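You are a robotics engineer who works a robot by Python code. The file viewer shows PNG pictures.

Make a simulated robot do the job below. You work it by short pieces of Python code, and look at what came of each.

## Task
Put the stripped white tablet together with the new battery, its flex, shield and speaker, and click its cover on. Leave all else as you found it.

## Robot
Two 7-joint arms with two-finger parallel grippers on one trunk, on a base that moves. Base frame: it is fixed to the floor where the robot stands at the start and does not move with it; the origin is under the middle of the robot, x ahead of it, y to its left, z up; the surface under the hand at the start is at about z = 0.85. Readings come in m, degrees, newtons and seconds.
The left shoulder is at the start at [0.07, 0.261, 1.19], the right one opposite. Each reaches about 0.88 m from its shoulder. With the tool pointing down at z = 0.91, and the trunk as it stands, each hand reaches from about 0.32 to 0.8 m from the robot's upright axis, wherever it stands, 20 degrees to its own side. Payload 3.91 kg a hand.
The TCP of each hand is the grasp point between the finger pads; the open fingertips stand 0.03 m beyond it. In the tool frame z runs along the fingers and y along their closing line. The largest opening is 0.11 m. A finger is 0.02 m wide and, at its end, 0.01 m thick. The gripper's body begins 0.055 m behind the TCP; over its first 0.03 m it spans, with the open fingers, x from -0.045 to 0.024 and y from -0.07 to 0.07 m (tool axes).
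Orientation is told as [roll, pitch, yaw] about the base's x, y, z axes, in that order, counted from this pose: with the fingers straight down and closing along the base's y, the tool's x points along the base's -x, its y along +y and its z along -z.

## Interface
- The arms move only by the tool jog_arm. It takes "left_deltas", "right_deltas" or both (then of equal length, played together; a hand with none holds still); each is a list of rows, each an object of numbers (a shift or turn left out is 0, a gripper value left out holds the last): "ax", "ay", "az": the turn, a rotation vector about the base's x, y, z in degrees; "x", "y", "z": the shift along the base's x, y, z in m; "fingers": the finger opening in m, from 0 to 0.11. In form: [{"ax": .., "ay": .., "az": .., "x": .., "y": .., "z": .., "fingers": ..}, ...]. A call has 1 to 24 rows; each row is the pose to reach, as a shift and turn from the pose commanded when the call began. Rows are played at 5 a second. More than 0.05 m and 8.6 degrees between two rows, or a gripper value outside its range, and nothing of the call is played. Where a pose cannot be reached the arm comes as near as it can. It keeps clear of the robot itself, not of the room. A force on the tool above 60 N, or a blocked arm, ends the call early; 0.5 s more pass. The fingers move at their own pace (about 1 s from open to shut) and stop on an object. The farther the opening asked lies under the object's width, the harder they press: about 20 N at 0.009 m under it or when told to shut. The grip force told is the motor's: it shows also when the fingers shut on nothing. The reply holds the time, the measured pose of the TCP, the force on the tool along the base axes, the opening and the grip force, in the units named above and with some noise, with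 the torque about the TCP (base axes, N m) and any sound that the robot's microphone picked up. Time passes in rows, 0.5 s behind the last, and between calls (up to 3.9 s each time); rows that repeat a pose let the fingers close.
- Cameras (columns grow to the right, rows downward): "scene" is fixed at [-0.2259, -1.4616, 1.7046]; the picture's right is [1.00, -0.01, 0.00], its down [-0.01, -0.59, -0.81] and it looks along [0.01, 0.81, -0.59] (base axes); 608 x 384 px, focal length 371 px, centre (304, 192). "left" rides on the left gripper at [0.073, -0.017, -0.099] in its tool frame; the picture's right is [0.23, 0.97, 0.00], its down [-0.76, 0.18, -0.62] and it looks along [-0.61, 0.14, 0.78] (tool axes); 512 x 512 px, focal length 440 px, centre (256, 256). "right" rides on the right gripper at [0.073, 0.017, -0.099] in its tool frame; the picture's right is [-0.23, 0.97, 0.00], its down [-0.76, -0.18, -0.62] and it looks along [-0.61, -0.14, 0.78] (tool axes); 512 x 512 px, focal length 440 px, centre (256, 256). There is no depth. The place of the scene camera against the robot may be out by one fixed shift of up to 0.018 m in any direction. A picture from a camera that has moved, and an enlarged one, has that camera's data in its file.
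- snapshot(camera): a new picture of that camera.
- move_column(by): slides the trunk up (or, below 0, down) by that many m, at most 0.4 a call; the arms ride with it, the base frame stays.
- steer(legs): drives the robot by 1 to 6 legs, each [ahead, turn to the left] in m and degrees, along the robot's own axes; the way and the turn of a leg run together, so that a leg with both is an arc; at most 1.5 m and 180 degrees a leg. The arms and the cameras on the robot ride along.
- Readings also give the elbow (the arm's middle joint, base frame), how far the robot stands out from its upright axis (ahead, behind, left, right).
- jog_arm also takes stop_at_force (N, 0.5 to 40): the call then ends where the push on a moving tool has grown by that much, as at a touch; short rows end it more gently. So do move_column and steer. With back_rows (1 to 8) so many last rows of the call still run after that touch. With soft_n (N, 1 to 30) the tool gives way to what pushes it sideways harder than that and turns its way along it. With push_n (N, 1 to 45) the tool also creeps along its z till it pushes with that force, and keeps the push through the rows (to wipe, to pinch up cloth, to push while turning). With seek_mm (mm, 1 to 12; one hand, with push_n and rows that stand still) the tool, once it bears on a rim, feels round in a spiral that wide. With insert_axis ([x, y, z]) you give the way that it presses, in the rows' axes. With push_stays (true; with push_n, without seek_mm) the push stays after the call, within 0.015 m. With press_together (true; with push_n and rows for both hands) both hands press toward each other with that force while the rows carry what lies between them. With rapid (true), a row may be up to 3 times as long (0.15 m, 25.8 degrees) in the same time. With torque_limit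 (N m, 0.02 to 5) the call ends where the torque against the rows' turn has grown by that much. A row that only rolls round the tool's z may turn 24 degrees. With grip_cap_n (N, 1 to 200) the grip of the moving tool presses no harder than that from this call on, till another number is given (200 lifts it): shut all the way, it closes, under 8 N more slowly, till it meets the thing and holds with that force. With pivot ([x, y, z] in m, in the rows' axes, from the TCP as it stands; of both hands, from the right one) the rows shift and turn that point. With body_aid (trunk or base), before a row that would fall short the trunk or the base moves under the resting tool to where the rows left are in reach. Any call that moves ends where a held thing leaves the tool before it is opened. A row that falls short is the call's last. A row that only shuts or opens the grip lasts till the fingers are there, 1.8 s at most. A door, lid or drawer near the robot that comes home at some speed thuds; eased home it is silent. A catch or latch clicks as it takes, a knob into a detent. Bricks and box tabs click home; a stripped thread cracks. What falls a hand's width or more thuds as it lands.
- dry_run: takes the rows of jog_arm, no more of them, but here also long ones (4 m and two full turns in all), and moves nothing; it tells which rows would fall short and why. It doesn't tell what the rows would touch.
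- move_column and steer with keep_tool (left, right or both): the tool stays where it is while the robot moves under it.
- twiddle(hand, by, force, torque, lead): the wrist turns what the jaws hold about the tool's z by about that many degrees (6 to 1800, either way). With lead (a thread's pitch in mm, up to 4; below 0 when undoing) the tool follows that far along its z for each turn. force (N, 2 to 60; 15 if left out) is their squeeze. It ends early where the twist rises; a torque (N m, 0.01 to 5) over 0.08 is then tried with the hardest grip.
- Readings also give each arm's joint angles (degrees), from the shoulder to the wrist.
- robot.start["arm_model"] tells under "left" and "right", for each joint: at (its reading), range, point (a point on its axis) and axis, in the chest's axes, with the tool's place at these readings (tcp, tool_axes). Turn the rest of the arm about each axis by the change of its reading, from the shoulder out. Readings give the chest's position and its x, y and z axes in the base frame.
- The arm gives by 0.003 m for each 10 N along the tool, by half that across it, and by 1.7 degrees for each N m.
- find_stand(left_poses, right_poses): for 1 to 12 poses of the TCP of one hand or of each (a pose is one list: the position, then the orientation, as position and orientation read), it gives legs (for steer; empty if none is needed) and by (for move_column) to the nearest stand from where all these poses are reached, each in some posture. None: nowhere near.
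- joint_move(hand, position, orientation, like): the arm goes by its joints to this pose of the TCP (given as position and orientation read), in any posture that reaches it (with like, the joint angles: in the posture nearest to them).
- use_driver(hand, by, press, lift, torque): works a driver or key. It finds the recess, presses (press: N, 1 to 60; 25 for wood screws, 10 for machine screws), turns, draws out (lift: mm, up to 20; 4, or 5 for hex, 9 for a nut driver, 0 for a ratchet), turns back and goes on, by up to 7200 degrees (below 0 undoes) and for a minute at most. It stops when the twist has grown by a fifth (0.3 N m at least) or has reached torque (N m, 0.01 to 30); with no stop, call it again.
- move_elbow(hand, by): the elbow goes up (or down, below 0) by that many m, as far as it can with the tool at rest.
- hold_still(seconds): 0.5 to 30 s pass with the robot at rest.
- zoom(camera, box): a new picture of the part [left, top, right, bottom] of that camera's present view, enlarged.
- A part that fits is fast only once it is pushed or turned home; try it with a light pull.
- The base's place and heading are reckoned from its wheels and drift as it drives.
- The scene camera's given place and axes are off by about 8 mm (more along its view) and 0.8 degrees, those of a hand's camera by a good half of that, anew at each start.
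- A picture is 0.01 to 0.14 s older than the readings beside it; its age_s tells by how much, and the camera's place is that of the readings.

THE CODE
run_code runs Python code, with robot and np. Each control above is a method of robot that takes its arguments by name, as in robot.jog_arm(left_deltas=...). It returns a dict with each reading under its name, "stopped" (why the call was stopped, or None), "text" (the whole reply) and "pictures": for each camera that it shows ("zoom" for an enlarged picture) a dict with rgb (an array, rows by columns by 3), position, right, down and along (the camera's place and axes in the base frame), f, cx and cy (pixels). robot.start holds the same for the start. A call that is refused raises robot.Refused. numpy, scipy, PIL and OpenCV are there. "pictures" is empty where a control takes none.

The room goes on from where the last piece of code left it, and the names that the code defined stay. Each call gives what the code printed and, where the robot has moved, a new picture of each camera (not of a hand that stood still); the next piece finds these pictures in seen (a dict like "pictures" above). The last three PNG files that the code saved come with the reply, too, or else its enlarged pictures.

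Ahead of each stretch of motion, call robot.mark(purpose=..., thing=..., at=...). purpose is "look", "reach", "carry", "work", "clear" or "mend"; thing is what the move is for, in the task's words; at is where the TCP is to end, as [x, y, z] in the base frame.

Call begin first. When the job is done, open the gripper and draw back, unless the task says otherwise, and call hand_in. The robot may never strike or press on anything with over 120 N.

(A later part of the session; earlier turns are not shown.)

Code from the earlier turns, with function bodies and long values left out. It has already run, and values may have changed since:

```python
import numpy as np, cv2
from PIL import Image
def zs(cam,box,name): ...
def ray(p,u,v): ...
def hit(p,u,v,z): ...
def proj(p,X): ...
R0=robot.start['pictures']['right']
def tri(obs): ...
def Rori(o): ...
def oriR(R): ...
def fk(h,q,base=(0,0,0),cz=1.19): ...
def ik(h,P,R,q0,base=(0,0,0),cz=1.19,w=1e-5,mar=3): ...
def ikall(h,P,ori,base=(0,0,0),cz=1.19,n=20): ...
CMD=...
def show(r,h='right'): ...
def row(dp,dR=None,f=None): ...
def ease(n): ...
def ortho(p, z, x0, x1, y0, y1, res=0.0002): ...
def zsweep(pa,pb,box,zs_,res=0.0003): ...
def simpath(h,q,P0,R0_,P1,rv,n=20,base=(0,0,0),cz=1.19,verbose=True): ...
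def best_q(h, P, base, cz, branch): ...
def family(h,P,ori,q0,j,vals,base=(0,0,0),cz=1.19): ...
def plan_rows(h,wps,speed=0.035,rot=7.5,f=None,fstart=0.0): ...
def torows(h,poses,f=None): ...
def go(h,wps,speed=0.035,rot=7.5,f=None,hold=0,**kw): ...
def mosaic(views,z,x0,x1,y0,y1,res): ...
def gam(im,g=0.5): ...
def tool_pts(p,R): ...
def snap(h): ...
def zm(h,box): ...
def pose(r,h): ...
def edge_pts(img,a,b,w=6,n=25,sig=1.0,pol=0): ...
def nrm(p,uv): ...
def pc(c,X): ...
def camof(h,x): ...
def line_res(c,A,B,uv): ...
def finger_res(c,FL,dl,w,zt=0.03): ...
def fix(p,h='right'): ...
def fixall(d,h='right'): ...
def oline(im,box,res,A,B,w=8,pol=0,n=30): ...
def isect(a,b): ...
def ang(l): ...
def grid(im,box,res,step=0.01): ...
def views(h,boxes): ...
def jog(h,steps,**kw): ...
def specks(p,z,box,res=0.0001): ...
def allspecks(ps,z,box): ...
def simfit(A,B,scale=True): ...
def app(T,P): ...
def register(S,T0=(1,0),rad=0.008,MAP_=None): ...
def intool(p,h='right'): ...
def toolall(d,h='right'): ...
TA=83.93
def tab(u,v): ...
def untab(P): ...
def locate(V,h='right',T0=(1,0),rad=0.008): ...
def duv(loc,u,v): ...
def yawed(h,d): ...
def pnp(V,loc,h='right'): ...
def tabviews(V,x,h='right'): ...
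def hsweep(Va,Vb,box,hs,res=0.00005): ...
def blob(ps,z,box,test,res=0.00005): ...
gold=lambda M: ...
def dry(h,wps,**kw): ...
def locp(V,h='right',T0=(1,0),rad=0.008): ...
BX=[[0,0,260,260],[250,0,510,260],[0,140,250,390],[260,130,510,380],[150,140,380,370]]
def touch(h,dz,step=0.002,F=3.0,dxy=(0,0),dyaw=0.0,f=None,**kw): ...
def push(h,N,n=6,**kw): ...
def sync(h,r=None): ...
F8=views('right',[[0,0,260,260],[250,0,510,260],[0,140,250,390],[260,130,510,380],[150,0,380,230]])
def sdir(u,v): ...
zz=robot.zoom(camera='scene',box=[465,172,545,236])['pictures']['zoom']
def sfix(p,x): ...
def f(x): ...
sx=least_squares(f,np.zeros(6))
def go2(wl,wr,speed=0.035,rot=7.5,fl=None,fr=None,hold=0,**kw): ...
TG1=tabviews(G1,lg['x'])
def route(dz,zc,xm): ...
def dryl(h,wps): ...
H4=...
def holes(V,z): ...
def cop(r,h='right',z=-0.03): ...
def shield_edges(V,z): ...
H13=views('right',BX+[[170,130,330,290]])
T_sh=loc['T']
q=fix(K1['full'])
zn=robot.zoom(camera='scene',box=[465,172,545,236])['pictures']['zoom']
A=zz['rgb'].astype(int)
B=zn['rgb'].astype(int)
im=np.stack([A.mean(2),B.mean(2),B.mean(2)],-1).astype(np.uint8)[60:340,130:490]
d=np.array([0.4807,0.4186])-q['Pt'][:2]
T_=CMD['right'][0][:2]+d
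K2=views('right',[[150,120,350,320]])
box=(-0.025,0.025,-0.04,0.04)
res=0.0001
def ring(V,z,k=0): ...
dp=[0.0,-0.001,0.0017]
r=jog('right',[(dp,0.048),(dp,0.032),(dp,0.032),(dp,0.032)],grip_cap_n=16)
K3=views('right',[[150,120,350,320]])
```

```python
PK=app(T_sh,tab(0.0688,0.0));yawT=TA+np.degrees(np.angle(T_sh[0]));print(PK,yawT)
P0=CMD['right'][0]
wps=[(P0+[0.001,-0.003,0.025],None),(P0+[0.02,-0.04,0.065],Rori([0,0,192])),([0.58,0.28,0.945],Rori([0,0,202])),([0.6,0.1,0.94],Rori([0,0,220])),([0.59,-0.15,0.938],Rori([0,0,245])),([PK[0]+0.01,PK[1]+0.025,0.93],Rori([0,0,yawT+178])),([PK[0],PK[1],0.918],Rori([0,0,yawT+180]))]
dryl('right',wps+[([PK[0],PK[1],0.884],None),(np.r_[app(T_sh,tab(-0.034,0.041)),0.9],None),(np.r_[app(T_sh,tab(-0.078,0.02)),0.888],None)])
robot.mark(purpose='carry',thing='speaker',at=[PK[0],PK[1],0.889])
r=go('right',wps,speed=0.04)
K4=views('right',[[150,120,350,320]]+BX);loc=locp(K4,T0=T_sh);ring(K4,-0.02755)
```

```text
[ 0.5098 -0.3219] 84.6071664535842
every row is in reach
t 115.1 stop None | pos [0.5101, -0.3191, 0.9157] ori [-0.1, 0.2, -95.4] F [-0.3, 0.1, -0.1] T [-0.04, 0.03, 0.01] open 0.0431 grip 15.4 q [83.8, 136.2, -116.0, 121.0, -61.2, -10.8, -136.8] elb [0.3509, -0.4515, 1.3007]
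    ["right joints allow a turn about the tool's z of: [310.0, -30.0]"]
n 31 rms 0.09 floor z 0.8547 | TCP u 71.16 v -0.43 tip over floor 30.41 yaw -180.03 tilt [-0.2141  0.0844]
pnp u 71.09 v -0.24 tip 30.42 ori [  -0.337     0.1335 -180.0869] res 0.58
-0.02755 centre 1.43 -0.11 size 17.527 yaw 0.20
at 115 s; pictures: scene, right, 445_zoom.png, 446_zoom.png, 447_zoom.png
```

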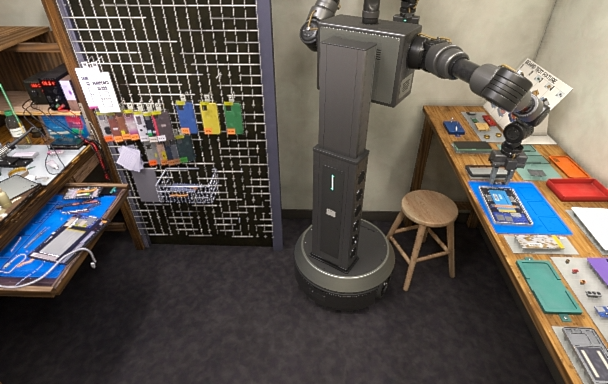

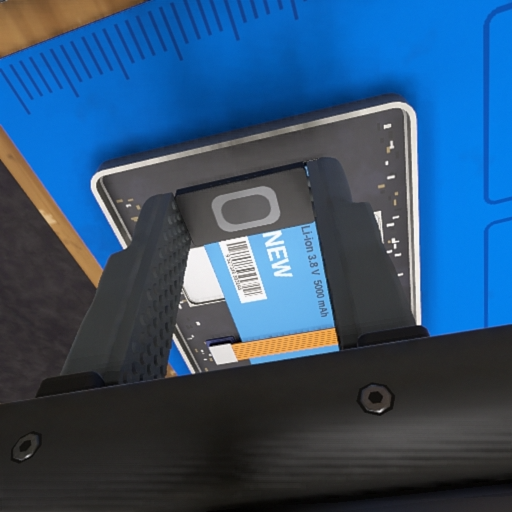

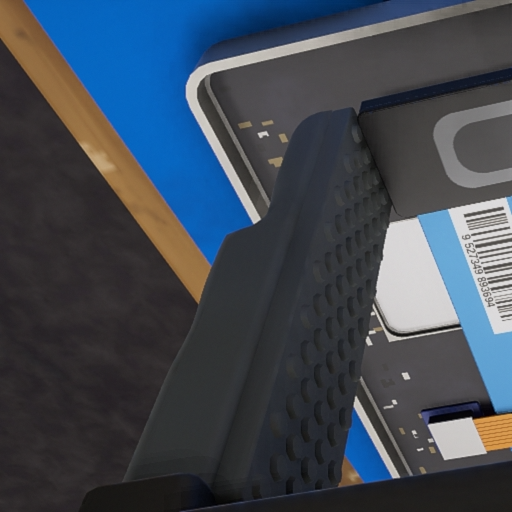

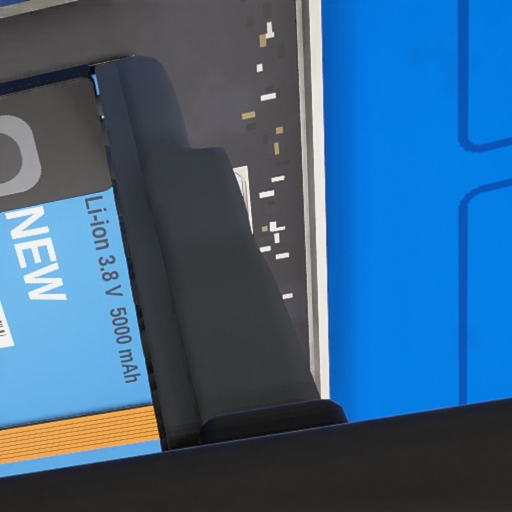

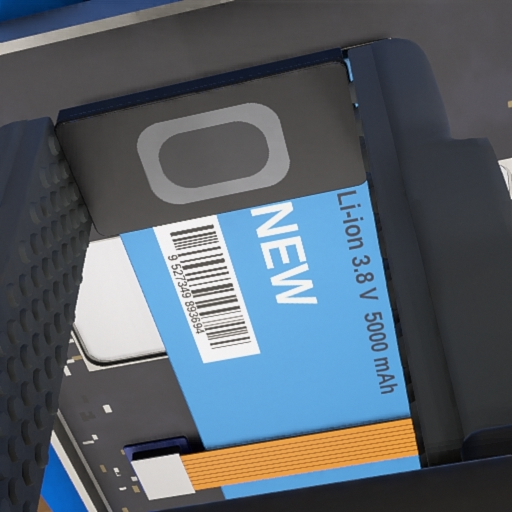

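```python
K4[6]=zm('right',[195,295,280,380]);K4[7]=zm('right',[265,295,350,380])
TK=tabviews(K4,loc['x'])
l13=locp(H13,T0=T_sh);T13=tabviews(H13,l13['x']);l4=locp(H4,rad=0.015);T4=tabviews(H4,l4['x']);l8=locp(F8);T8=tabviews(F8,l8['x'])
def flexpos(Tv,ys):
    box=(-0.046,-0.022,-0.06,0.06);res=0.00008;M=mosaic(Tv,0.0039,*box,res).astype(float)
    o=(M[...,0]-M[...,2]);out=[]
    for y in ys:
        j=int((y-box[2])/res);pr=o[:,j-10:j+10].mean(1);th=(np.percentile(pr,85)*0.75+np.percentile(pr,10))/2
        i=np.nonzero(pr>th)[0];out.append((round(y*1e3),round((box[0]+i.min()*res)*1e3,2),round((box[0]+i.max()*res)*1e3,2)))
    return out
print('F8',flexpos(T8,[0.005,0.015,0.025]));print('H4',flexpos(T4,[-0.025,-0.015,0.025]));print('H13',flexpos(T13,[0.012,0.025]));print('now',flexpos(TK,[-0.015,0.005,0.015,0.025]))
box=(-0.05,-0.015,0.0,0.06);res=0.00008
Image.fromarray(np.vstack([grid(mosaic(t,0.0039,*box,res),box,res,0.005) for t in (T8,T13,TK)])).save('z0.png')
# rim height from two opposite views
for z in (0.005,0.006,0.007,0.008,0.009):
    out=[]
    for Tv in (TG1,TK):
        box=(0.074,0.092,-0.02,0.02);M=mosaic(Tv,z,*box,0.00005).astype(float)[...,0].mean(1);i=np.nonzero(M>0.88*M.max())[0];out.append(np.round((box[0]+np.array([i.min(),i.max()])*0.00005)*1e3,2))
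    print(z,out)
```

```text
n 17 rms 0.05 floor z 0.8549 | TCP u -77.78 v 20.24 tip over floor 4.67 yaw 0.28 tilt [-0.1038  0.2584]
pnp u -77.80 v 20.20 tip 4.74 ori [-0.1419  0.2842  0.2513] res 0.36
n 28 rms 0.04 floor z 0.8543 | TCP u -85.71 v 15.06 tip over floor 25.61 yaw -0.30 tilt [-0.1277  0.1446]
pnp u -85.72 v 15.06 tip 25.51 ori [-0.1258  0.1022 -0.3044] res 0.3
n 19 rms 0.06 floor z 0.8550 | TCP u -35.29 v -40.98 tip over floor 19.03 yaw 90.33 tilt [ 0.0617 -0.0528]
pnp u -35.36 v -40.67 tip 18.64 ori [-0.0683 -0.5871 90.2403] res 0.43
F8 [(5, np.float64(-40.56), np.float64(-27.44)), (15, np.float64(-40.56), np.float64(-27.44)), (25, np.float64(-40.56), np.float64(-27.44))]
H4 [(-25, np.float64(-40.4), np.float64(-27.04)), (-15, np.float64(-40.4), np.float64(-27.04)), (25, np.float64(-40.56), np.float64(-27.12))]
H13 [(12, np.float64(-40.48), np.float64(-27.12)), (25, np.float64(-40.56), np.float64(-27.12))]
now [(-15, np.float64(-40.8), np.float64(-27.28)), (5, np.float64(-40.88), np.float64(-27.36)), (15, np.float64(-40.88), np.float64(-27.36)), (25, np.float64(-40.88), np.float64(-27.44))]
0.005 [array([81.4 , 83.25]), array([81.15, 83.  ])]
0.006 [array([81.05, 82.85]), array([81.55, 83.4 ])]
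0.007 [array([80.65, 82.45]), array([82. , 83.8])]
0.008 [array([80.25, 82.1 ]), array([82.4 , 84.25])]
0.009 [array([79.9, 81.7]), array([82.85, 84.65])]
at 115 s; pictures: z0.png
```

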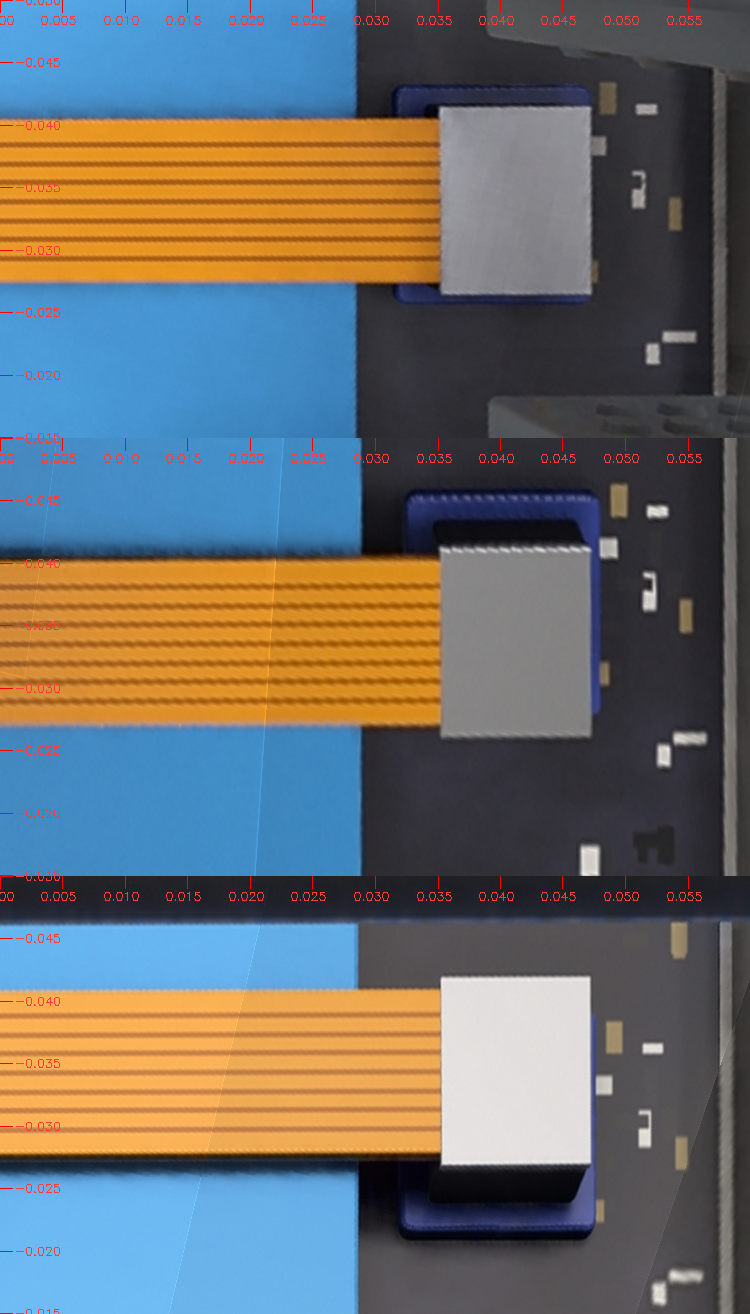

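```python
wrap=lambda a:(a+180)%360-180
T0=loc['T'];d=duv(loc,0.0686,0.0)
r=go('right',[(CMD['right'][0]+[d[0],d[1],0.016-loc['h']],yawed('right',wrap(179.85-loc['yaw']))),(CMD['right'][0]+[d[0],d[1],0.0075-loc['h']],None)],speed=0.008,hold=1)
K5=views('right',[[150,120,350,320]]+BX);loc=locp(K5,T0=T0);ring(K5,-0.02775)
Image.fromarray(K5[0]['rgb']).save('z0.png')
```

```text
t 116.3 stop None | pos [0.5096, -0.3215, 0.896] ori [-0.1, 0.2, -95.4] F [0.6, 0.7, -0.2] T [0.04, 0.02, 0.0] open 0.0431 grip 15.0 q [86.8, 135.7, -120.6, 118.3, -59.4, -12.6, -139.2] elb [0.3554, -0.4487, 1.2818]
    ["right joints allow a turn about the tool's z of: [310.0, -30.0]"]
n 23 rms 0.09 floor z 0.8538 | TCP u 68.53 v -0.39 tip over floor 9.02 yaw -180.01 tilt [-0.1583  0.1341]
pnp u 68.49 v -0.14 tip 8.99 ori [  -0.3273    0.139  -180.1014] res 0.46
-0.02775 centre 1.55 -0.14 size 17.573 yaw 0.17
at 116 s; pictures: scene, right, z0.png
```

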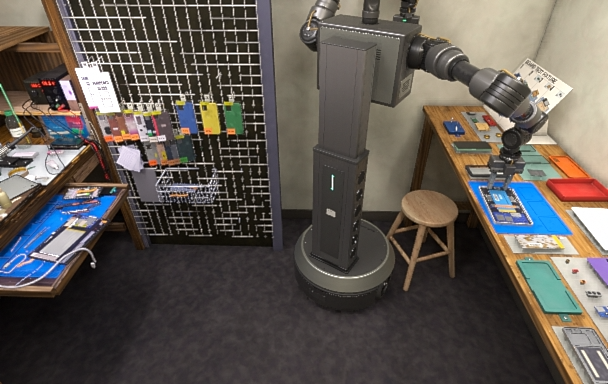

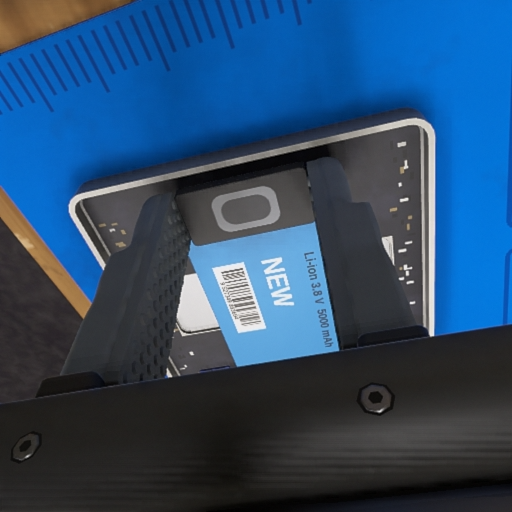

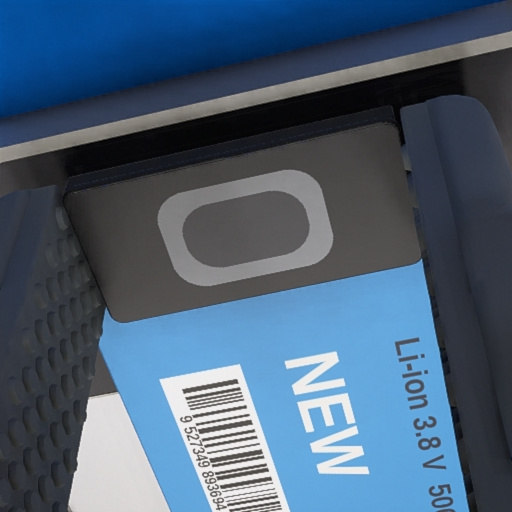

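```python
T0=loc['T'];d=duv(loc,0.0688,0.0)
r=touch('right',-0.012,step=0.0009,F=2.5,dxy=d);sync('right')
K6=views('right',[[150,120,350,320]]+BX);loc=locp(K6,T0=T0);ring(K6,-0.02775)
Image.fromarray(K6[0]['rgb']).save('z0.png')
```

```text
t 118.5 stop stopped in row 9 (right hand): the force on the tool changed by as much as was asked; the commanded pose now lies on the row's line, as far along as the tool got | pos [0.5106, -0.3213, 0.8888] ori [-0.1, 0.2, -95.4] F [-0.6, 1.2, 0.2] T [0.0, 0.0, -0.03] open 0.0431 grip 15.9 q [87.4, 135.4, -121.8, 117.8, -58.8, -13.0, -139.6] elb [0.3555, -0.4458, 1.2794]
    ["right joints allow a turn about the tool's z of: [310.0, -30.0]", 'heard: snap', "stopped in row 9 (right hand): the force on the tool changed by as much as was asked; the commanded pose now lies on the row's line, as far along as the tool got"]
n 20 rms 0.06 floor z 0.8542 | TCP u 68.69 v -0.26 tip over floor 3.58 yaw -180.08 tilt [-0.2445  0.1015]
pnp u 68.68 v -0.18 tip 3.62 ori [  -0.3121    0.1302 -180.1215] res 0.48
-0.02775 centre 1.55 -0.14 size 17.575 yaw 0.17
at 119 s; pictures: scene, right, z0.png
```

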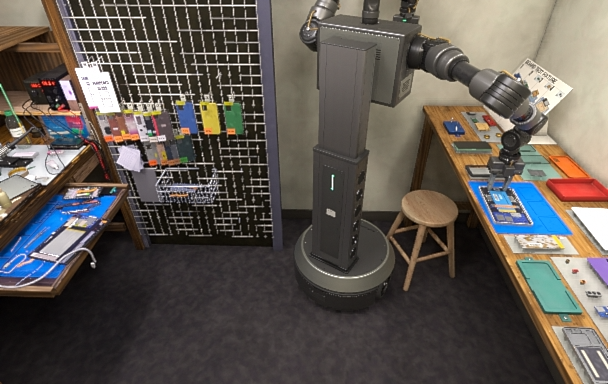

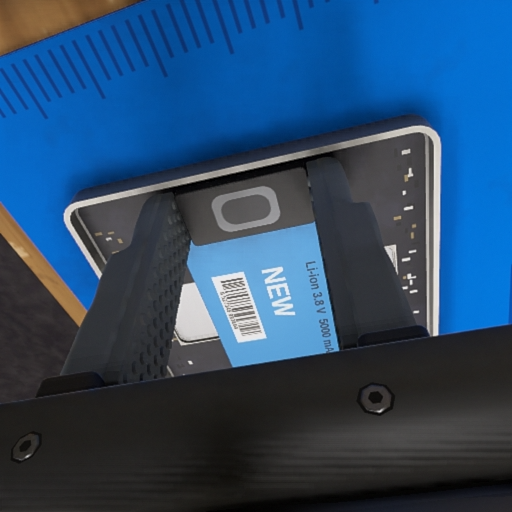

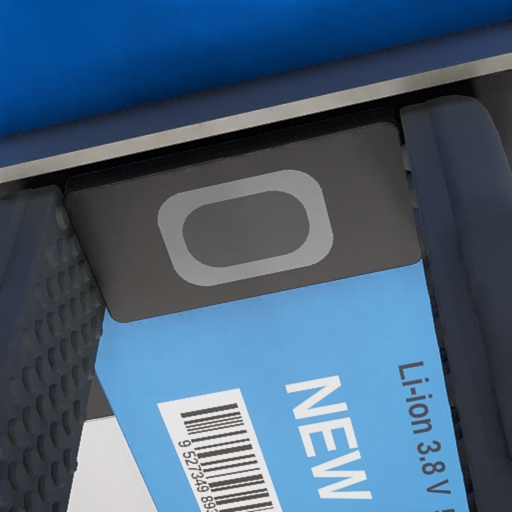

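```python
T0=loc['T']
robot.mark(purpose='clear',thing='speaker',at=(CMD['right'][0]+[0,0,0.007]).tolist())
r=jog('right',[([0,0,0.0003],0.053),([0,0,0.0003],0.053),([0,0,0.001],0.053),([0,0,0.007],0.053)]);sync('right')
K7=views('right',[[150,100,350,300]]+BX);loc=locp(K7,T0=T0)
def ringtab(V,loc,z,k=0,c=(0.067,0)):
    box=(c[0]-0.012,c[0]+0.012,c[1]-0.016,c[1]+0.016);res=0.00004
    M=cv2.cvtColor(mosaic(tabviews({0:V[k]},loc['x']),z,*box,res),cv2.COLOR_RGB2GRAY).astype(np.float32);M=cv2.GaussianBlur(M,(0,0),2)[40:-40]
    th=(np.percentile(M,25)+np.percentile(M,88))/2;m=(M>th).astype(np.uint8)
    cs,_=cv2.findContours(m,cv2.RETR_EXTERNAL,cv2.CHAIN_APPROX_NONE);c=max(cs,key=cv2.contourArea);mo=cv2.moments(c)
    cx=box[0]+(40+mo['m01']/mo['m00'])*res;cy=box[2]+mo['m10']/mo['m00']*res
    print(z,'u %.2f v %.2f size %.3f yaw %.2f'%(cx*1e3,-cy*1e3,np.sqrt(mo['m00'])*res*1e3,-0.5*np.degrees(np.arctan2(2*mo['mu11'],mo['mu20']-mo['mu02']))))
for z in (0.004,0.005,0.006): ringtab(K7,loc,z)
Image.fromarray(K7[0]['rgb']).save('z0.png')
```

```text
t 120.1 stop None | pos [0.5102, -0.3219, 0.8965] ori [-0.1, 0.2, -95.4] F [0.0, -0.3, -0.6] T [-0.03, 0.03, 0.01] open 0.0534 grip 0.1 q [86.3, 135.6, -120.4, 118.4, -59.2, -12.3, -139.1] elb [0.3576, -0.4504, 1.2845]
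    ["right joints allow a turn about the tool's z of: [310.0, -30.0]"]
n 17 rms 0.09 floor z 0.8542 | TCP u 68.07 v -0.32 tip over floor 10.43 yaw -180.06 tilt [-0.2462  0.1346]
pnp u 68.03 v -0.19 tip 10.42 ori [  -0.3356    0.1679 -180.1067] res 0.7
0.004 u 66.93 v -0.69 size 17.616 yaw 0.08
0.005 u 67.49 v -0.52 size 17.482 yaw 0.10
0.006 u 68.06 v -0.35 size 17.345 yaw 0.12
at 120 s; pictures: scene, right, z0.png
```

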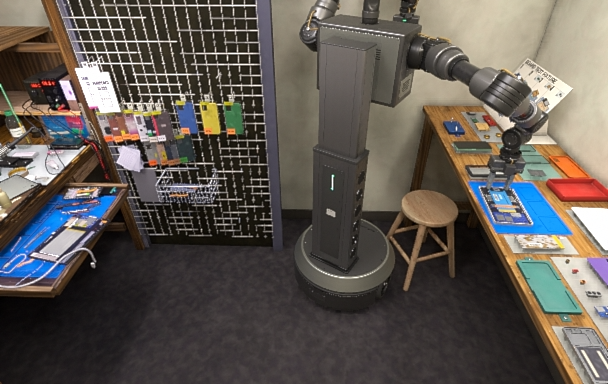

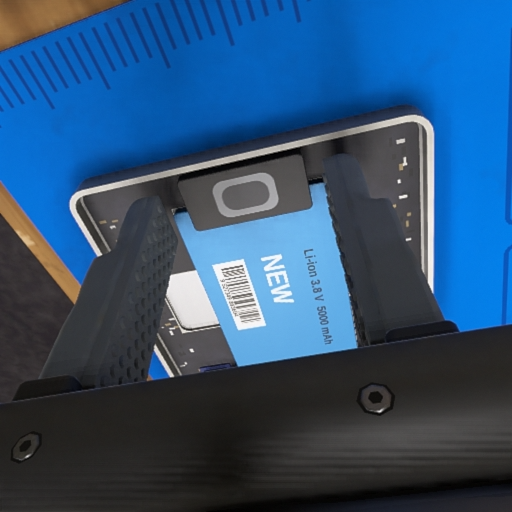

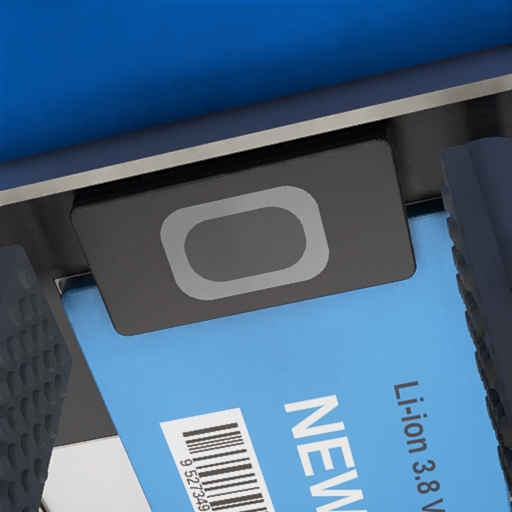

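```python
T0=loc['T'];d=duv(loc,-0.077,0.020);P0=CMD['right'][0]
tgt=P0+[d[0],d[1],0.014-loc['h']]
robot.mark(purpose='mend',thing='shield',at=(tgt-[0,0,0.0105]).tolist())
r=go('right',[(P0+[0.001,-0.02,0.008],None),(tgt,None)],speed=0.03,f=0.046)
H14=views('right',[[0,0,260,260],[250,0,510,260],[100,0,300,150],[280,0,480,150],[150,140,380,370],[170,110,330,270]]);loc=locp(H14,T0=T0)
def holestab(V,loc,z,k=5,c=(-0.078,-0.021)):
    out=[]
    for y in (-0.011,0.011):
        box=(c[0]-0.005,c[0]+0.005,c[1]+y-0.0042,c[1]+y+0.0042);res=0.00003
        M=cv2.cvtColor(mosaic(tabviews({0:V[k]},loc['x']),z,*box,res),cv2.COLOR_RGB2GRAY).astype(float);th=(M.min()+np.median(M))/2
        n,lab,st,cen=cv2.connectedComponentsWithStats((M<th).astype(np.uint8));i=1+st[1:,4].argmax()
        out.append([(box[0]+cen[i][1]*res)*1e3,(box[2]+cen[i][0]*res)*1e3])
    out=np.array(out);m=out.mean(0);print(z,'u %.2f v %.2f spacing %.3f yaw %.2f'%(m[0],-m[1],np.linalg.norm(out[1]-out[0]),np.degrees(np.arctan2(-(out[1,0]-out[0,0]),out[1,1]-out[0,1]))))
for z in (0.004,0.0047,0.0055): holestab(H14,loc,z)
box=(-0.10,-0.03,-0.055,0.02);res=0.0001
Image.fromarray(grid(mosaic(tabviews(H14,loc['x']),0.0047,*box,res),box,res,0.005)).save('z0.png');Image.fromarray(H14[5]['rgb']).save('z1.png')
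```

```text
t 121.8 stop None | pos [0.5167, -0.4701, 0.8999] ori [-0.1, 0.3, -95.4] F [0.9, -0.1, -0.4] T [0.01, -0.04, 0.03] open 0.0462 grip 0.1 q [72.8, 135.2, -128.5, 94.6, -38.8, 8.9, -158.7] elb [0.3599, -0.4438, 1.3399]
    ["right joints allow a turn about the tool's z of: [340.0, -40.0]"]
n 14 rms 0.07 floor z 0.8558 | TCP u -78.23 v 20.21 tip over floor 14.50 yaw -180.04 tilt [-0.2057  0.1873]
pnp u -78.23 v 20.29 tip 14.35 ori [  -0.3474    0.1137 -180.0852] res 0.77
0.004 u -79.31 v 20.83 spacing 22.013 yaw 0.14
0.0047 u -78.93 v 20.94 spacing 21.899 yaw 0.15
0.0055 u -78.48 v 21.07 spacing 21.773 yaw 0.15
at 122 s; pictures: scene, right, z0.png, z1.png
```

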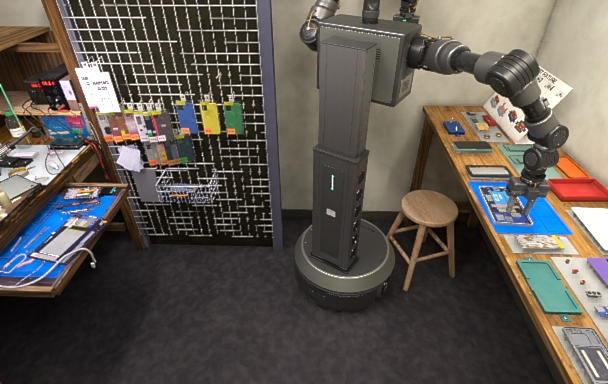

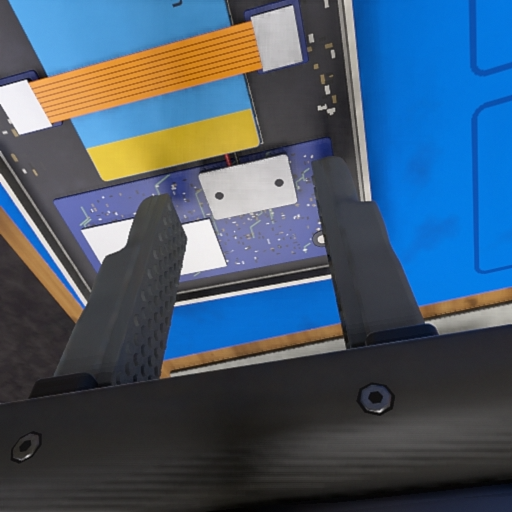

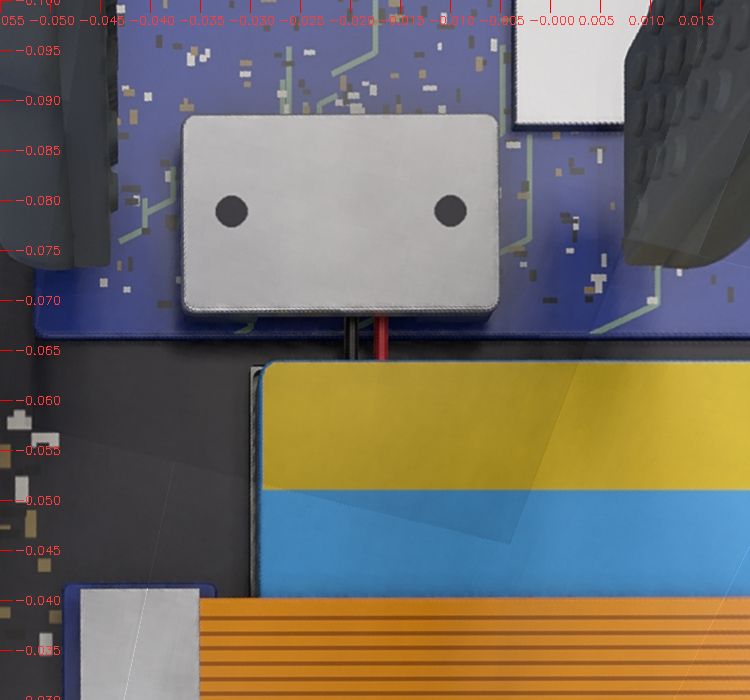

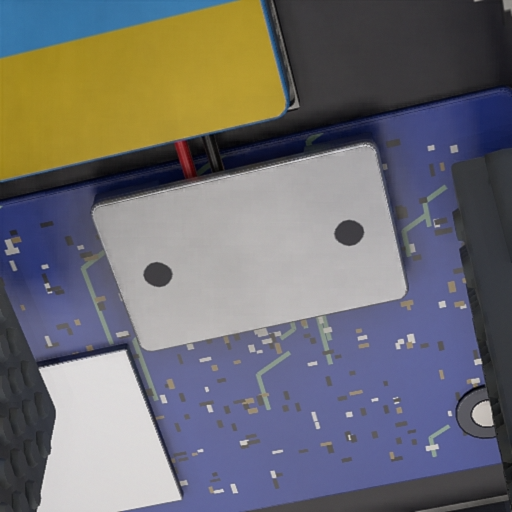

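```python
BX2=[[0,0,260,260],[250,0,510,260],[100,0,300,150],[280,0,480,150],[150,140,380,370],[170,130,330,290]]
T0=loc['T'];d=duv(loc,-0.0785,0.0209)
r=go('right',[(CMD['right'][0]+[d[0],d[1],0.006-loc['h']],None)],speed=0.005,f=0.040)
r=touch('right',-0.007,step=0.0007,F=2.5);sync('right')
H15=views('right',BX2);loc=locp(H15,T0=T0);holestab(H15,loc,0.00465)
```

```text
t 122.5 stop None | pos [0.5172, -0.4703, 0.8906] ori [-0.1, 0.3, -95.3] F [0.6, 0.2, -0.1] T [0.03, -0.04, 0.01] open 0.0404 grip 0.0 q [74.1, 134.6, -130.0, 93.6, -38.2, 8.6, -159.0] elb [0.3629, -0.4423, 1.3349]
    ["right joints allow a turn about the tool's z of: [340.0, -40.0]"]
t 124.4 stop stopped in row 7 (right hand): the force on the tool changed by as much as was asked; the commanded pose now lies on the row's line, as far along as the tool got | pos [0.5164, -0.468, 0.8886] ori [-0.2, 0.2, -95.4] F [0.4, -0.3, 0.4] T [0.04, -0.01, 0.0] open 0.0404 grip 0.6 q [74.4, 134.4, -130.4, 93.7, -38.0, 8.2, -158.7] elb [0.3636, -0.4437, 1.3341]
    ["right joints allow a turn about the tool's z of: [340.0, -40.0]", "stopped in row 7 (right hand): the force on the tool changed by as much as was asked; the commanded pose now lies on the row's line, as far along as the tool got"]
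n 12 rms 0.02 floor z 0.8543 | TCP u -76.83 v 20.11 tip over floor 2.99 yaw -180.05 tilt [-0.2723  0.2106]
pnp u -76.85 v 20.16 tip 2.88 ori [  -0.3866    0.1724 -180.0911] res 0.13
0.00465 u -78.94 v 20.92 spacing 21.907 yaw 0.13
at 124 s; pictures: scene, right, 493_zoom.png, 494_zoom.png, 495_zoom.png
```

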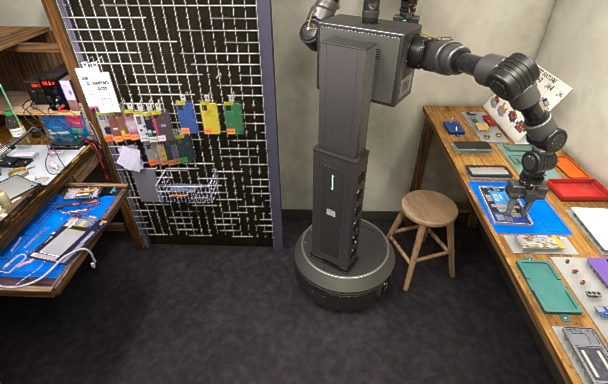

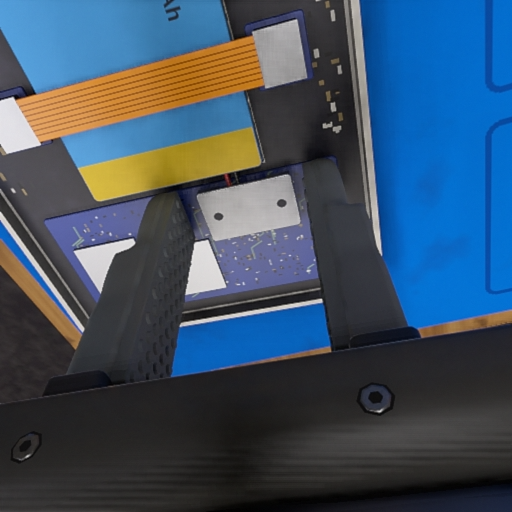

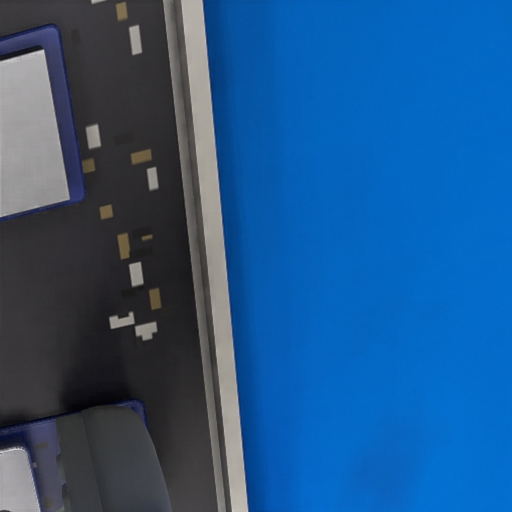

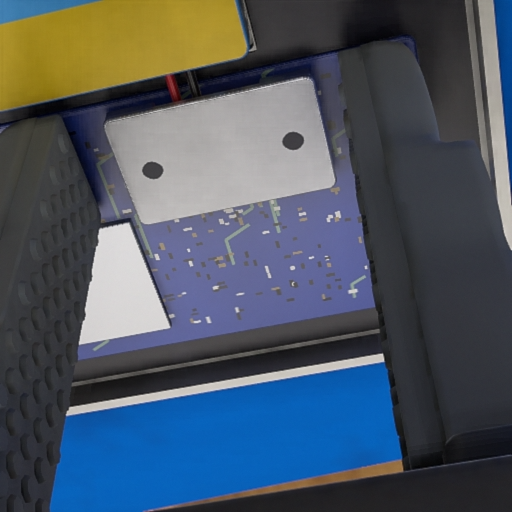

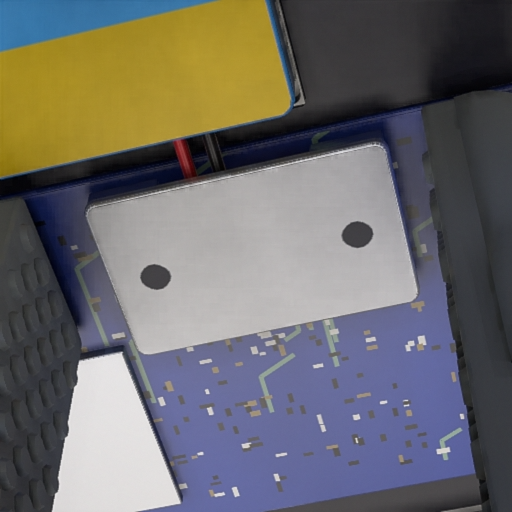

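```python
T0=loc['T'];d=duv(loc,loc['uv'][0]+0.001,0.0196);print(d)
a=[0,0,0.0004];b=[d[0],d[1],0.0004]
r=jog('right',[(a,0.034),(a,0.024),(a,0.024),(a,0.024),(b,0.024),(b,0.024)],grip_cap_n=8)
H16=views('right',BX2);loc=locp(H16,T0=T0);holestab(H16,loc,0.00465)
Image.fromarray(H16[5]['rgb']).save('z0.png')
```

```text
[-0.0004  0.001 ]
t 126.1 stop None | pos [0.517, -0.4684, 0.8895] ori [-0.2, 0.2, -95.4] F [0.5, 0.2, 0.3] T [-0.03, 0.01, -0.01] open 0.0312 grip 7.2 q [74.2, 134.4, -130.3, 93.9, -38.1, 8.2, -158.6] elb [0.3633, -0.4425, 1.3324]
    ["right joints allow a turn about the tool's z of: [340.0, -40.0]"]
n 13 rms 0.01 floor z 0.8548 | TCP u -76.18 v 20.04 tip over floor 3.40 yaw -180.09 tilt [-0.3861  0.1839]
pnp u -76.26 v 20.05 tip 3.33 ori [  -0.4027    0.3631 -180.0886] res 0.09
0.00465 u -78.36 v 22.18 spacing 26.670 yaw -0.85
at 126 s; pictures: scene, right, z0.png
```

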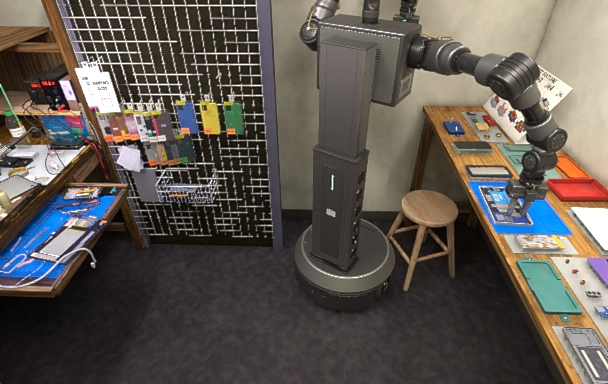

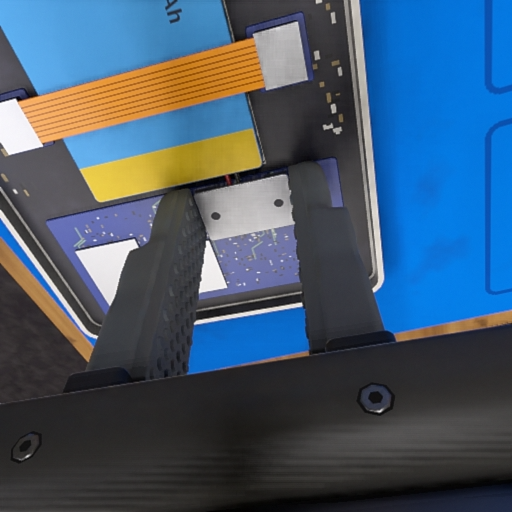

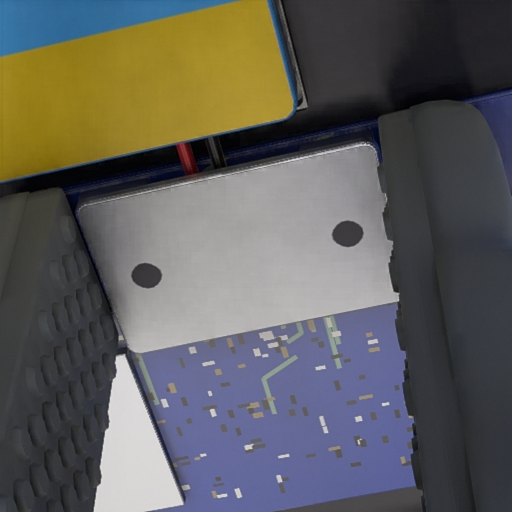

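```python
T0=loc['T'];d=duv(loc,-0.0782,0.0199)
robot.mark(purpose='work',thing='shield',at=(CMD['right'][0]+[d[0],d[1],0.0013]).tolist())
r=jog('right',[([0,0,0.0003],0.040),([0,0,0.001],0.040),([d[0],d[1],0.007],0.040),([d[0],d[1],0.007],0.0),([d[0],d[1],0.006],0.0),([d[0],d[1],0.0045],0.0)])
r=push('right',14,n=8);cop(r)
zc=r['right_position'][2]
r=jog('right',[([0,0,0.003],None),([0,0,0.007],None),([0,0,0.013],None),([0,0,0.02],None)]);sync('right')
H17=views('right',BX2);loc=locp(H17,T0=T0)
Image.fromarray(H17[5]['rgb']).save('z0.png')
```

```text
t 130.1 stop None | pos [0.5158, -0.4696, 0.8949] ori [-0.1, 0.3, -95.4] F [0.8, 0.4, -0.9] T [0.01, 0.01, 0.0] open 0.0 grip 15.0 q [73.2, 134.8, -129.7, 94.3, -37.8, 8.6, -158.6] elb [0.3612, -0.4465, 1.3417]
    ["right joints allow a turn about the tool's z of: [340.0, -40.0]"]
t 131.8 stop None | pos [0.5166, -0.4719, 0.8906] ori [0.1, 0.2, -95.5] F [0.6, -1.0, 13.5] T [-0.06, -0.02, -0.01] open 0.0 grip 15.6 q [74.0, 134.4, -130.7, 93.6, -37.3, 8.4, -158.7] elb [0.3639, -0.4453, 1.3339]
    ["right joints allow a turn about the tool's z of: [350.0, -40.0]", 'heard: snap']
contact point from TCP, world mm 0.1 -2.2 u,v -2.2 0.4
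t 133.1 stop None | pos [0.5142, -0.4701, 0.9061] ori [-0.2, 0.2, -95.6] F [0.6, -0.9, 0.4] T [-0.02, -0.01, 0.01] open 0.0 grip 15.9 q [71.1, 135.3, -128.1, 95.4, -37.7, 9.3, -158.0] elb [0.3576, -0.4407, 1.3503]
    ["right joints allow a turn about the tool's z of: [340.0, -40.0]"]
n 14 rms 0.02 floor z 0.8545 | TCP u -78.69 v 19.09 tip over floor 20.24 yaw -180.13 tilt [-0.2589  0.0501]
pnp u -78.81 v 19.09 tip 20.17 ori [  -0.2613    0.2022 -180.1279] res 0.14
at 133 s; pictures: scene, right, z0.png
```

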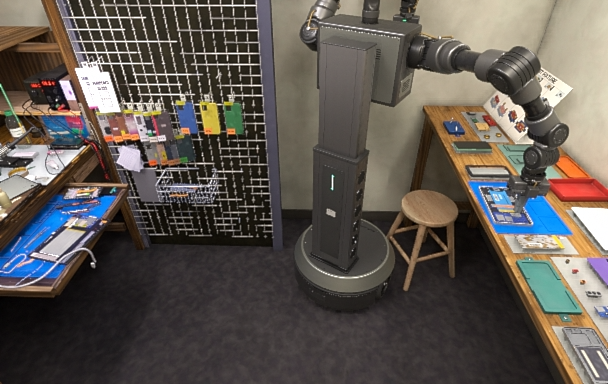

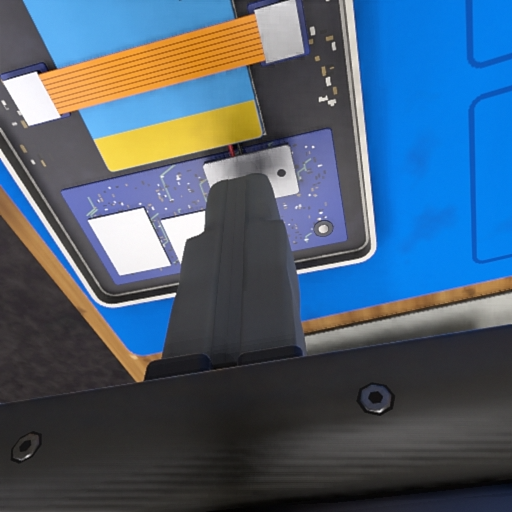

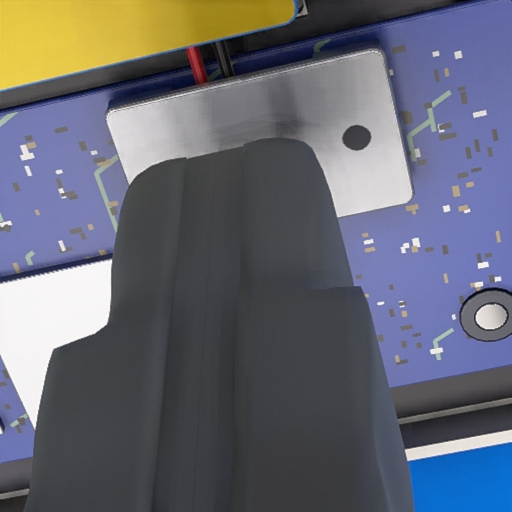

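```python
T0=loc['T'];d=duv(loc,0.0675,-0.0003);P0=CMD['right'][0]
tgt=P0+[d[0],d[1],0.0095-loc['h']]
robot.mark(purpose='work',thing='speaker',at=(tgt-[0,0,0.005]).tolist())
r=go('right',[(tgt+[0,-0.015,0.008],None),(tgt,None)],speed=0.03,hold=1)
K8=views('right',[[150,120,350,320]]+BX);loc=locp(K8,T0=T0)
```

```text
t 134.8 stop None | pos [0.5094, -0.324, 0.8947] ori [-0.1, 0.3, -95.6] F [0.6, -0.1, 0.8] T [-0.04, 0.02, 0.0] open 0.0 grip 16.1 q [72.0, 129.5, -123.4, 119.3, -42.2, -10.2, -136.2] elb [0.398, -0.43, 1.3356]
    ["right joints allow a turn about the tool's z of: [310.0, -40.0]"]
n 32 rms 0.03 floor z 0.8543 | TCP u 67.98 v -1.24 tip over floor 8.56 yaw -180.17 tilt [-0.3017  0.2082]
pnp u 68.01 v -1.31 tip 8.53 ori [  -0.2639    0.1742 -180.1398] res 0.14
at 135 s; pictures: scene, right, 522_zoom.png, 523_zoom.png, 524_zoom.png
```

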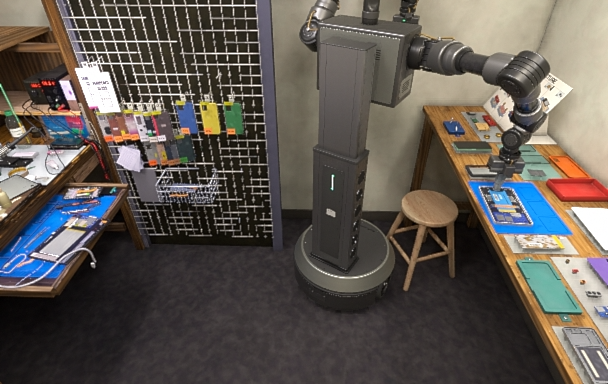

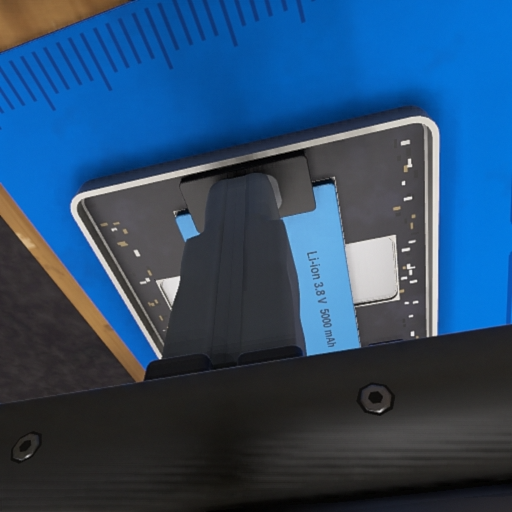

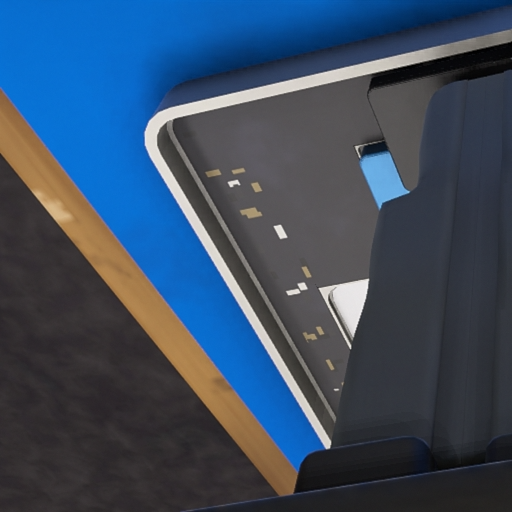

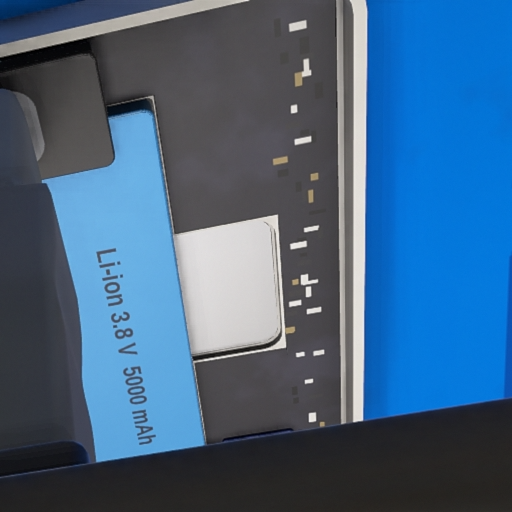

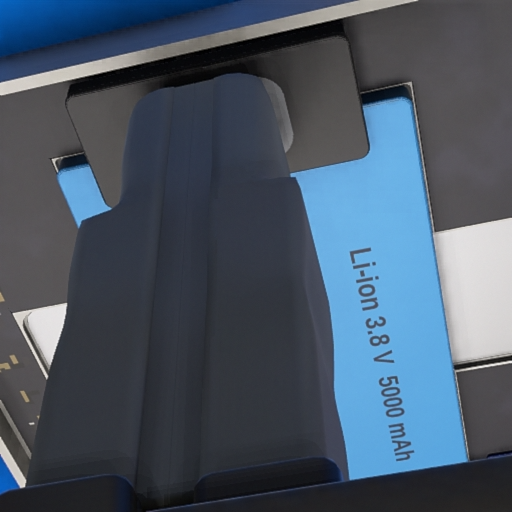

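```python
T0=loc['T']
r=push('right',14,n=10);cop(r);sync('right')
K9=views('right',[[150,120,350,320]]+BX);loc=locp(K9,T0=T0)
Image.fromarray(K9[0]['rgb']).save('z0.png')
```

```text
t 137.0 stop None | pos [0.5084, -0.324, 0.8914] ori [0.1, 0.0, -95.6] F [0.6, -1.3, 15.2] T [-0.07, -0.07, -0.03] open 0.0 grip 15.9 q [72.4, 129.0, -124.5, 118.7, -41.5, -10.6, -136.5] elb [0.3982, -0.4333, 1.3333]
    ["right joints allow a turn about the tool's z of: [310.0, -40.0]", 'heard: snap']
contact point from TCP, world mm 3.4 -2.0 u,v -1.7 3.6
n 30 rms 0.04 floor z 0.8548 | TCP u 68.17 v -0.97 tip over floor 4.93 yaw -180.07 tilt [0.0673 0.0556]
pnp u 68.16 v -0.84 tip 4.91 ori [  -0.0385    0.0357 -180.1373] res 0.15
at 137 s; pictures: scene, right, z0.png
```

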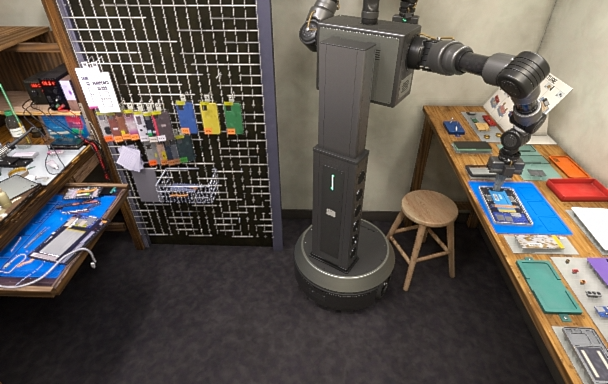

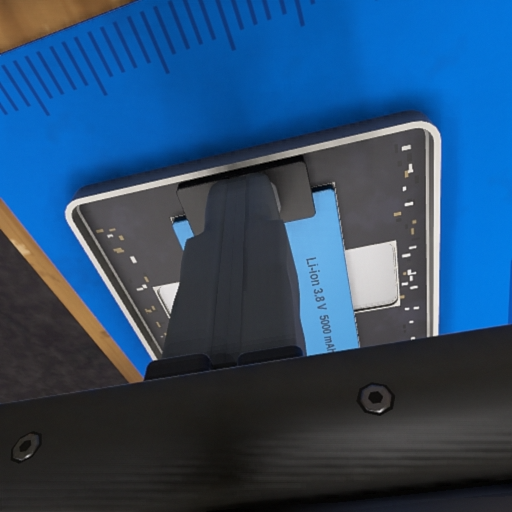

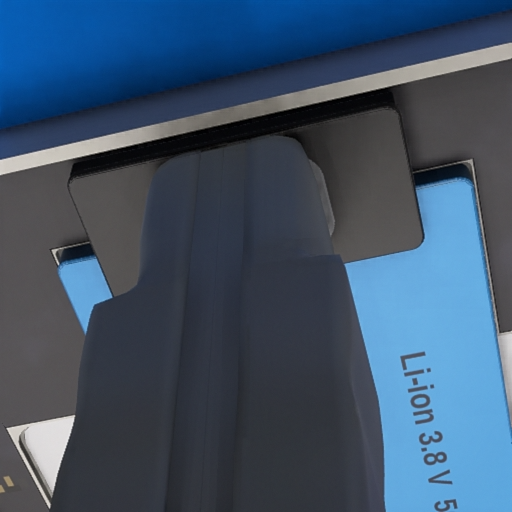

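```python
robot.mark(purpose='clear',thing='speaker',at=(CMD['right'][0]+[0,0,0.07]).tolist())
r=jog('right',[([0,0,0.003],None),([0,0,0.008],None),([0,0,0.02],None),([0,0,0.045],None),([0,0,0.075],None)]);sync('right')
K10=views('right',[[0,0,260,260],[250,0,510,260],[100,0,400,300]])
zc=sfix(zs('scene',[548,190,608,250],'z1.png'),sx.x)
for z in (0.855,0.862,0.87): print(z,[hit(zc,u,v,z)[:2] for u,v in ((372,109),(608,121),(594,384))])
print('R0 floor corner',hit(fix(R0),3,50,0.0),hit(fix(R0),3,50,0.5))
cov={'L':[0.785,-0.43,0.888],'R':[0.765,-0.665,0.888]};tb={'L':[0.51,-0.304,0.888],'R':[0.487,-0.532,0.888]}
for bx,cz in ((0.13,1.22),(0.16,1.22),(0.16,1.28),(0.19,1.28)):
    base=(bx,-0.47,-5);print(bx,cz)
    for h,k in (('left','L'),('right','R')):
        print('  ',h,best_q(h,np.array(cov[k]),base,cz,2),best_q(h,np.array(tb[k])+[0,0,0.03],base,cz,2))
```

```text
t 138.5 stop None | pos [0.5092, -0.3246, 0.9618] ori [-0.1, 0.4, -95.5] F [0.5, -0.1, -0.3] T [0.02, 0.02, 0.0] open 0.0 grip 15.7 q [63.4, 135.0, -109.6, 124.9, -47.5, -4.5, -133.1] elb [0.3726, -0.4318, 1.3872]
    ["right joints allow a turn about the tool's z of: [300.0, -40.0]"]
0.855 [array([ 0.7348, -0.4297]), array([ 0.8598, -0.4415]), array([ 0.7191, -0.6438])]
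0.862 [array([ 0.7269, -0.4383]), array([ 0.8508, -0.45  ]), array([ 0.7113, -0.6506])]
0.87 [array([ 0.7177, -0.4481]), array([ 0.8405, -0.4597]), array([ 0.7023, -0.6584])]
R0 floor corner [ 0.424  -1.0673  0.    ] [ 0.3708 -0.7802  0.5   ]
0.13 1.22
   left (17, array([  92.,   -3., -122.,   47.,  -67.,   23.]), array([ 0.59, -0.3 ,  1.22])) (7, array([ 102.,   27., -118.,  137.,  -67.,   -8.]), array([ 0.58, -0.1 ,  1.28]))
   right (17, array([  93.,    3., -121.,   52.,  -67.,   21.]), array([ 0.56, -0.76,  1.23])) (22, array([ 103.,   -1., -114.,  122.,  -62.,   -1.]), array([ 0.55, -0.73,  1.29]))
0.16 1.22
   left (21, array([  96.,    1., -123.,   62.,  -63.,   19.]), array([ 0.63, -0.27,  1.24])) (1, array([ 103.,   24., -120.,  143.,  -65.,  -11.]), array([ 0.61, -0.12,  1.29]))
   right (19, array([  95.,    8., -119.,   66.,  -65.,   16.]), array([ 0.58, -0.79,  1.24])) (17, array([ 103.,   -3., -114.,  127.,  -62.,   -4.]), array([ 0.58, -0.72,  1.29]))
0.16 1.28
   left (22, array([  88.,   -0., -122.,   55.,  -62.,   16.]), array([ 0.63, -0.28,  1.25])) (8, array([  94.,   23., -124.,  136.,  -64.,  -20.]), array([ 0.62, -0.12,  1.29]))
   right (23, array([  89.,    6., -122.,   61.,  -61.,   14.]), array([ 0.58, -0.78,  1.26])) (19, array([  94.,   -4., -118.,  122.,  -64.,  -11.]), array([ 0.59, -0.72,  1.29]))
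0.19 1.28
   left (22, array([  89.,    3., -119.,   66.,  -62.,   10.]), array([ 0.66, -0.26,  1.26])) (2, array([  92.,   20., -124.,  142.,  -66.,  -24.]), array([ 0.65, -0.14,  1.28]))
   right (22, array([  89.,   10., -119.,   71.,  -62.,    8.]), array([ 0.61, -0.81,  1.26])) (17, array([  93.,   -6., -118.,  127.,  -65.,  -14.]), array([ 0.61, -0.7 ,  1.29]))
at 139 s; pictures: scene, right, z1.png
```

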